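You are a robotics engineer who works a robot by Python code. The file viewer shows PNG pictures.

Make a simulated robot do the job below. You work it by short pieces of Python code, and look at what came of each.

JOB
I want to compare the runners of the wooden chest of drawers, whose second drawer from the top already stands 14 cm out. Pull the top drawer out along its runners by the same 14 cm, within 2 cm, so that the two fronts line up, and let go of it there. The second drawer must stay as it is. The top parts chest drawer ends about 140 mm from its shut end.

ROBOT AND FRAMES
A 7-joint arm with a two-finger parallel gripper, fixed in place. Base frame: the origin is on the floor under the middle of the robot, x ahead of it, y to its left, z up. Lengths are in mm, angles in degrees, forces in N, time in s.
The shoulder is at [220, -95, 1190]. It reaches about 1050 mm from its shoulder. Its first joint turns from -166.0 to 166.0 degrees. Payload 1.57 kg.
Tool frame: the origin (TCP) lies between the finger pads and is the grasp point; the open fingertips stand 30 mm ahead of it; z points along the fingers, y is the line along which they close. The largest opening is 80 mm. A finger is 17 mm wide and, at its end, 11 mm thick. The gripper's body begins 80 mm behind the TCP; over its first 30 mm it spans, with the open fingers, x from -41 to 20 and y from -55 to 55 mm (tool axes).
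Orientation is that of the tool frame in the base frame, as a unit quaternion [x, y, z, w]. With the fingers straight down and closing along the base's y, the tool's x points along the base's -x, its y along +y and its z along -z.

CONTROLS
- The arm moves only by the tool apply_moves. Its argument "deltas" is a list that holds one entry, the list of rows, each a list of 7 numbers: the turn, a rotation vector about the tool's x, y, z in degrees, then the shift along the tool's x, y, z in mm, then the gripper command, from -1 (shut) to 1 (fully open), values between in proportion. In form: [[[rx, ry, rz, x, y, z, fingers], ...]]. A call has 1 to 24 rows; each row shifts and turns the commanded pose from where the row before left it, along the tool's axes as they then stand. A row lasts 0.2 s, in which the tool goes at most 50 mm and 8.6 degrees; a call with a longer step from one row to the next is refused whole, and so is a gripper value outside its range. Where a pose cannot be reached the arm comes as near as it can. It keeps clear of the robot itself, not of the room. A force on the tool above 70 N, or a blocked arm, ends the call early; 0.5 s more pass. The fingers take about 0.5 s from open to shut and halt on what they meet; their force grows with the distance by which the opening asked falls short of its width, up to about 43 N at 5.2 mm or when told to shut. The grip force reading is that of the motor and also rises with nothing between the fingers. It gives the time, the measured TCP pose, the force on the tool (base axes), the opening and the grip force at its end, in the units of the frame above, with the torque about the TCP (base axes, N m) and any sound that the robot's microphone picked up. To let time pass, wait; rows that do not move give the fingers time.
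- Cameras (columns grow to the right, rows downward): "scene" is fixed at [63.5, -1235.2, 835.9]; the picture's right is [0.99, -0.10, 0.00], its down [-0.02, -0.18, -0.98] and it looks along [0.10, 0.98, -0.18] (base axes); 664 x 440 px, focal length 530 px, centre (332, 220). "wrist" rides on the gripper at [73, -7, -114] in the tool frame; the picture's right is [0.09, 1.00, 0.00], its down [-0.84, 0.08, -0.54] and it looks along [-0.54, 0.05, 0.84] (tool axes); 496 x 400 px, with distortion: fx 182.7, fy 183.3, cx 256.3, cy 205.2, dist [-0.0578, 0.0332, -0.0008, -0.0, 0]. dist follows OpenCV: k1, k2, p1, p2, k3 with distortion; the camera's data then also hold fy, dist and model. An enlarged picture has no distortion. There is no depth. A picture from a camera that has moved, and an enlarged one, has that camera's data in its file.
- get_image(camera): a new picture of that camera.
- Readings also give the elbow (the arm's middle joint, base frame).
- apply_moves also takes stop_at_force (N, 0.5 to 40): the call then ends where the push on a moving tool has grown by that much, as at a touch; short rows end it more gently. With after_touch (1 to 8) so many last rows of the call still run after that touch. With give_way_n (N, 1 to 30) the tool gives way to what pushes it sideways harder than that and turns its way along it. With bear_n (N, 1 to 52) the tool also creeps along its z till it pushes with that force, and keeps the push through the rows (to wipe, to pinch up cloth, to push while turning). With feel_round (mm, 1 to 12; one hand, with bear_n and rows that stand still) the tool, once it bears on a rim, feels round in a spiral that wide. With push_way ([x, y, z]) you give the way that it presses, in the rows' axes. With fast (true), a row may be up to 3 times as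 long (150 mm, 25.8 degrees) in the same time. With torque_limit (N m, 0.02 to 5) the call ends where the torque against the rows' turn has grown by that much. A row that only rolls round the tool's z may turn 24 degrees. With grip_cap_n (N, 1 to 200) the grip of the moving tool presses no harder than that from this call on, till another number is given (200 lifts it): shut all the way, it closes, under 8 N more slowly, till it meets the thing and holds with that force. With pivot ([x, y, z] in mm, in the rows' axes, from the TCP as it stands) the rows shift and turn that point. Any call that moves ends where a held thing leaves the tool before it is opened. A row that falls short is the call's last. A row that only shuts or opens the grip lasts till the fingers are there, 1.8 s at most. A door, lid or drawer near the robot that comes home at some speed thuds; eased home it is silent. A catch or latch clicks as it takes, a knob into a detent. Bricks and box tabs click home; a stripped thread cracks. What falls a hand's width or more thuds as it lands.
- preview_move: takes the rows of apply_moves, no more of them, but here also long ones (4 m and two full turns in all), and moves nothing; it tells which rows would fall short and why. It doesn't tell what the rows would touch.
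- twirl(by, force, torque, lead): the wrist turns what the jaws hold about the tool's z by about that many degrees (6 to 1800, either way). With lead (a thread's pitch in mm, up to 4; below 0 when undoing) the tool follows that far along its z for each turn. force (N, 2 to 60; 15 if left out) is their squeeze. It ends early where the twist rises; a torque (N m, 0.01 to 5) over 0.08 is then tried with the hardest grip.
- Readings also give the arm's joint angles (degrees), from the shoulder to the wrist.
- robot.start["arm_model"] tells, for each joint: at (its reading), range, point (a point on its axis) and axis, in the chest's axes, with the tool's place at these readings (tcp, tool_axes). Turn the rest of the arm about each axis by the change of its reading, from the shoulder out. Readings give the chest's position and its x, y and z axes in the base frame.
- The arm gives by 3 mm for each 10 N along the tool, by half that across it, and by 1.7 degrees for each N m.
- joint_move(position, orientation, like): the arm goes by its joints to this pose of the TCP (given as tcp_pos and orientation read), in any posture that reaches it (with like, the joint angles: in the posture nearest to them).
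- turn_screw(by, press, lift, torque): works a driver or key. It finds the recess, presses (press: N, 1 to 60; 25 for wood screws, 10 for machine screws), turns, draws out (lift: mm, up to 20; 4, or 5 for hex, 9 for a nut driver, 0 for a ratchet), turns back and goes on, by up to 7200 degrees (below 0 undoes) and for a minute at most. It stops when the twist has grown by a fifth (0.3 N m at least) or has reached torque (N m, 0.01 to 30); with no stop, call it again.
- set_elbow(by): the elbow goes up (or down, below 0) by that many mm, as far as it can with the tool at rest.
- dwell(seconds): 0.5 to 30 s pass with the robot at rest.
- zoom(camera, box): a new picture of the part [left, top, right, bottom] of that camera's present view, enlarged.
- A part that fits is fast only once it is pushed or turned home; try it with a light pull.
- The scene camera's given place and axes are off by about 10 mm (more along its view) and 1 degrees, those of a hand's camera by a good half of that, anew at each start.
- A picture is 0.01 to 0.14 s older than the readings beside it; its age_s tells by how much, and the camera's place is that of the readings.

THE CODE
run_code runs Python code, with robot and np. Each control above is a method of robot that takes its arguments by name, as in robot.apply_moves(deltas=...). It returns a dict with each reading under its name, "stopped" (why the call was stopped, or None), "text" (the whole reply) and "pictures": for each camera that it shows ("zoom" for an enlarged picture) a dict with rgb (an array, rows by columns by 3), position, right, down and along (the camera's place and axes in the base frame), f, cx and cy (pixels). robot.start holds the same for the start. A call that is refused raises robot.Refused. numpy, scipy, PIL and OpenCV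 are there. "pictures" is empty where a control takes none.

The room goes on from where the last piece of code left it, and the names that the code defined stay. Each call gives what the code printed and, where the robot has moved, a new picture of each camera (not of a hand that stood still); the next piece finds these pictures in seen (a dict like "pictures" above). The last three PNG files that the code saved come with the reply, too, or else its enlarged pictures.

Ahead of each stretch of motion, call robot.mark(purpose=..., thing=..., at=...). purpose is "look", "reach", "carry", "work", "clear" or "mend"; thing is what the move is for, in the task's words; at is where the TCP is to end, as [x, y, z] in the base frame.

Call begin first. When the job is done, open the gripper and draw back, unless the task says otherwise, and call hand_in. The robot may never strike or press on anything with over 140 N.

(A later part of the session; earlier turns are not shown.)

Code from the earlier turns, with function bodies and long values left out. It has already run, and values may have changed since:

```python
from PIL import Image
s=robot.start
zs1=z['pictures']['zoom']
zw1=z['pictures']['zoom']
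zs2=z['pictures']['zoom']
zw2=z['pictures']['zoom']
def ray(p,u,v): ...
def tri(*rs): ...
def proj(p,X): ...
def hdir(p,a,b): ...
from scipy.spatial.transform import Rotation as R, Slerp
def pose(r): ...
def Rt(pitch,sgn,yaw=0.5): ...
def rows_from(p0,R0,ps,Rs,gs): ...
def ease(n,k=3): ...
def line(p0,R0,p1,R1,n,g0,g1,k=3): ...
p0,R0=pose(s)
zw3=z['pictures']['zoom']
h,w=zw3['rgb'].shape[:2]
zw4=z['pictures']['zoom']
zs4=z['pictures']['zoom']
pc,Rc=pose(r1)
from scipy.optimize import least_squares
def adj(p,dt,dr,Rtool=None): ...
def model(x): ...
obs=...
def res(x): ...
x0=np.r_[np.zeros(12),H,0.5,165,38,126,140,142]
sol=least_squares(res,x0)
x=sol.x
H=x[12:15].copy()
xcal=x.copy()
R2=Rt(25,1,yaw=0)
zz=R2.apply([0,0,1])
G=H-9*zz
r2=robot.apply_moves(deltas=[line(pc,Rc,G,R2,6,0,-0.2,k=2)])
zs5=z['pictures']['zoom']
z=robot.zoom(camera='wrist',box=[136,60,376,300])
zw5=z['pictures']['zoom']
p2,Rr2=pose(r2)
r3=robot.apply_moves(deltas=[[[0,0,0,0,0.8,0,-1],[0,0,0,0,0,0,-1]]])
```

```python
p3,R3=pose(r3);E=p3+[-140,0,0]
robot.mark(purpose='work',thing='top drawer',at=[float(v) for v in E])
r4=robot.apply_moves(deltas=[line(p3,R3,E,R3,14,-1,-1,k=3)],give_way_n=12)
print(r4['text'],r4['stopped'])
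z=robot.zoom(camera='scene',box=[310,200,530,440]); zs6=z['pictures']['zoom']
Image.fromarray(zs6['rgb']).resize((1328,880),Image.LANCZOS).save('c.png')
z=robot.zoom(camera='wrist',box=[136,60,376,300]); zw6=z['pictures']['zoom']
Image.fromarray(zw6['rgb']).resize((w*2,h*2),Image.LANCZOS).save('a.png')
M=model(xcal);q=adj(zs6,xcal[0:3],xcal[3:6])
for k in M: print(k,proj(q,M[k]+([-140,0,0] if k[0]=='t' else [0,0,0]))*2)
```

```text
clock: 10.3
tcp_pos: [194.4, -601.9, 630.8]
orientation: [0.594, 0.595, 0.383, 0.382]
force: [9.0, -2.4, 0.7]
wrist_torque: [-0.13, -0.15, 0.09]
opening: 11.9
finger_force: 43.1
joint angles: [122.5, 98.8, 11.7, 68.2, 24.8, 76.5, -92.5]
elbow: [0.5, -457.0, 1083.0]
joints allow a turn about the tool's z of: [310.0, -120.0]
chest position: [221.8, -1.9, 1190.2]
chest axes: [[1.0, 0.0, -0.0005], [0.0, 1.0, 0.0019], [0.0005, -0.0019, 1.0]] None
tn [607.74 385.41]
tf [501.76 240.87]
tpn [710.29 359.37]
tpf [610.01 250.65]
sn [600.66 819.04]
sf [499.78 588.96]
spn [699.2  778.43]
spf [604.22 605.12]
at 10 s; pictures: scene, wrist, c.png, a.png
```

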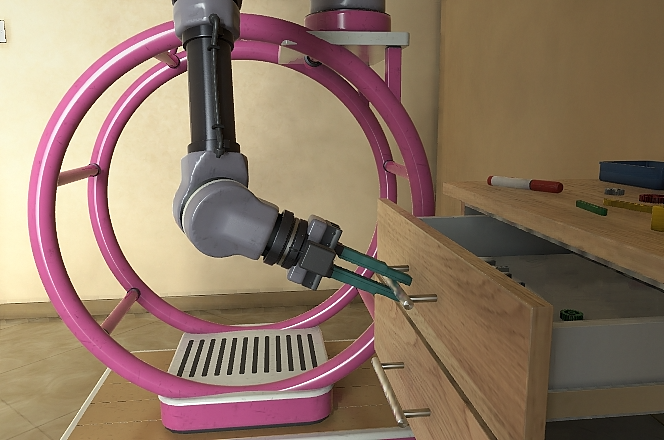

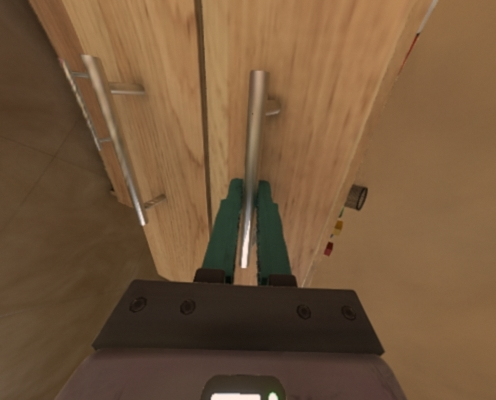

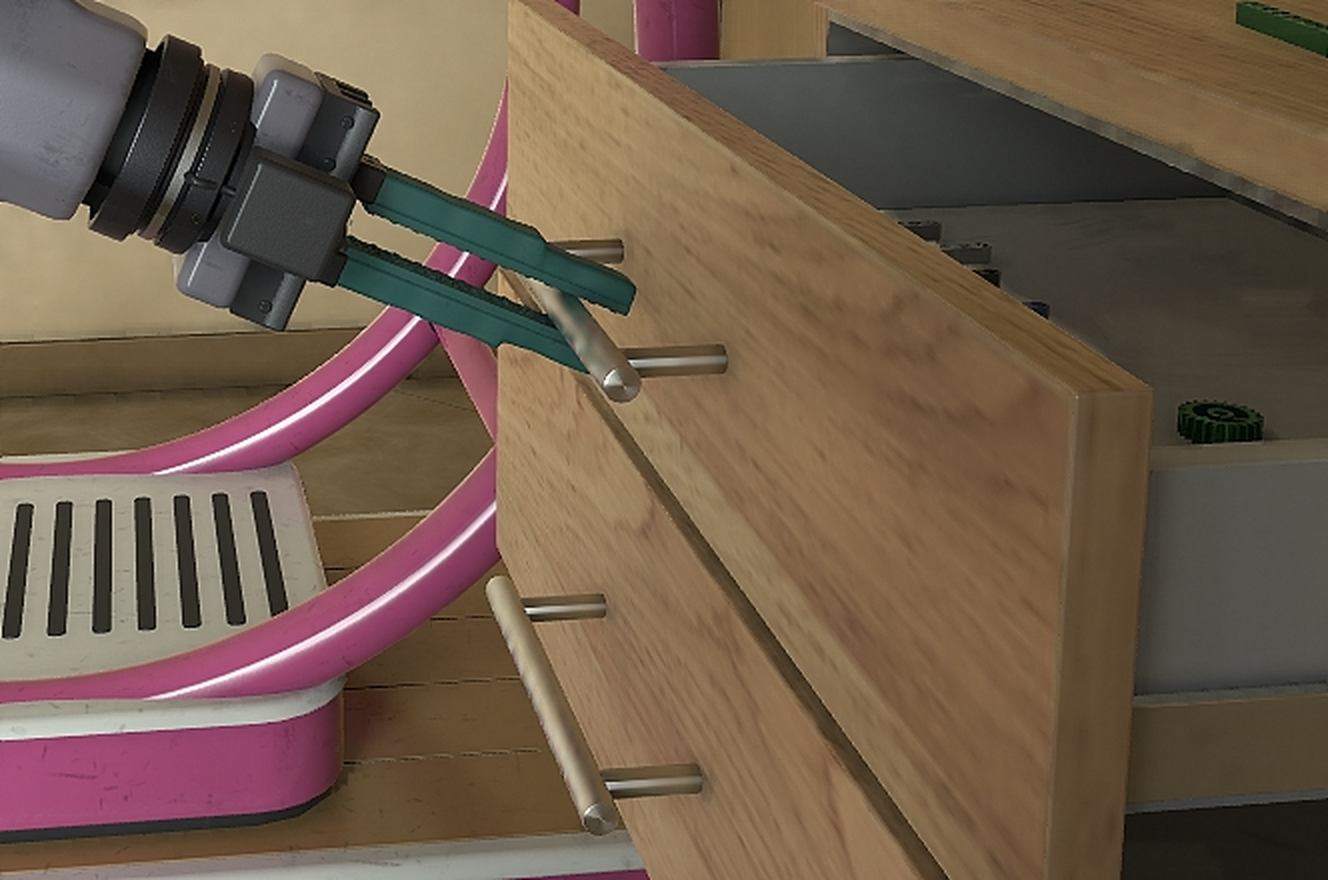

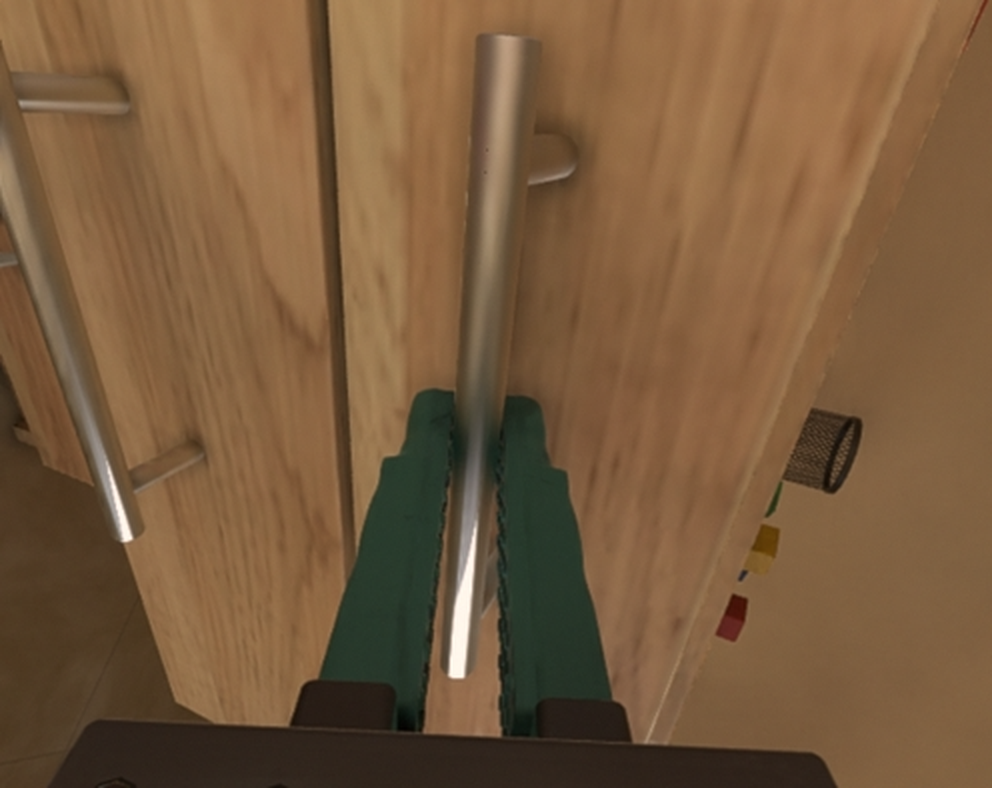

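```python
p4,R4=pose(r4);B=p4+R4.apply([0,0,-100])
robot.mark(purpose='clear',thing='top drawer handle',at=[float(v) for v in B])
back=line(p4,R4,B,R4,6,0,0,k=2)
for r_,g in zip(back,[-0.1,-0.1,0.3,0.7,1,1]): r_[6]=g
r5=robot.apply_moves(deltas=[[[0,0,0,0,0,0,-0.1]]+back])
print(r5['text'],r5['stopped'])
z=robot.zoom(camera='scene',box=[310,200,530,440]); zs7=z['pictures']['zoom']
Image.fromarray(zs7['rgb']).resize((1328,880),Image.LANCZOS).save('c.png')
```

```text
clock: 12.9
tcp_pos: [98.0, -602.1, 672.9]
orientation: [0.596, 0.596, 0.38, 0.381]
force: [-0.3, 0.3, -0.5]
wrist_torque: [0.03, -0.02, 0.01]
opening: 80.1
finger_force: 0.1
joint angles: [128.1, 94.7, 8.4, 65.5, 17.0, 86.3, -93.7]
elbow: [-38.4, -438.2, 1115.0]
joints allow a turn about the tool's z of: [320.0, -110.0]
chest position: [221.6, -1.8, 1190.3]
chest axes: [[1.0, 0.0, -0.0003], [0.0, 1.0, 0.0018], [0.0003, -0.0018, 1.0]] None
at 13 s; pictures: scene, wrist, c.png
```

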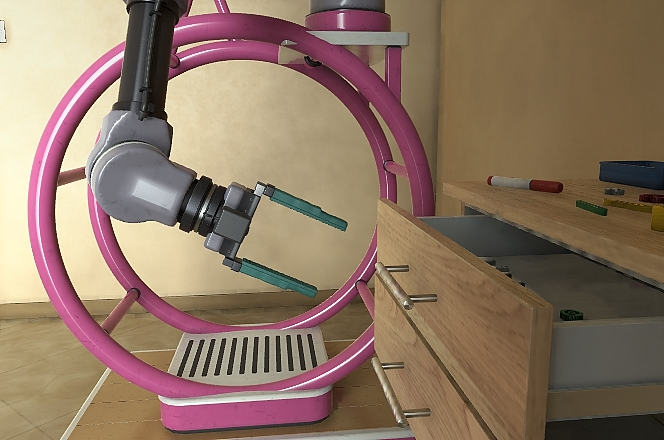

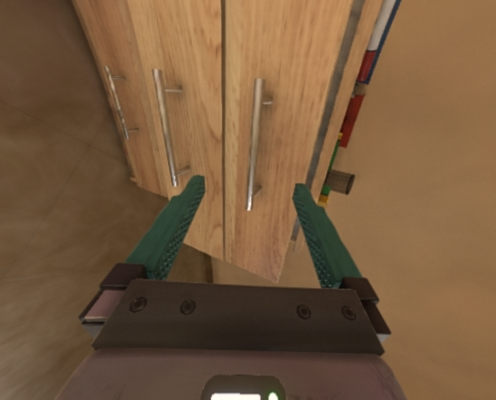

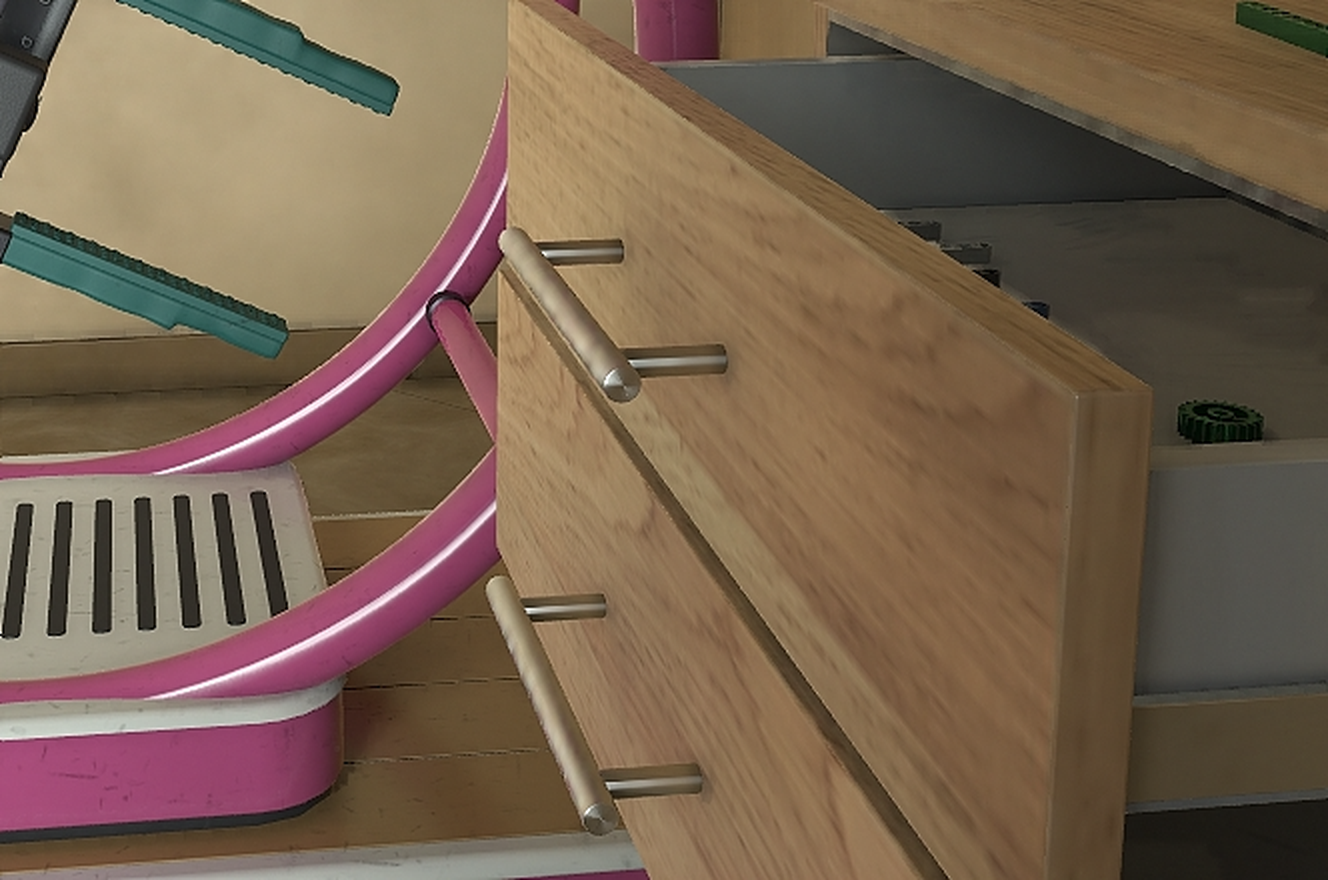

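Request:
hand_in()

```text
Handed in.
```

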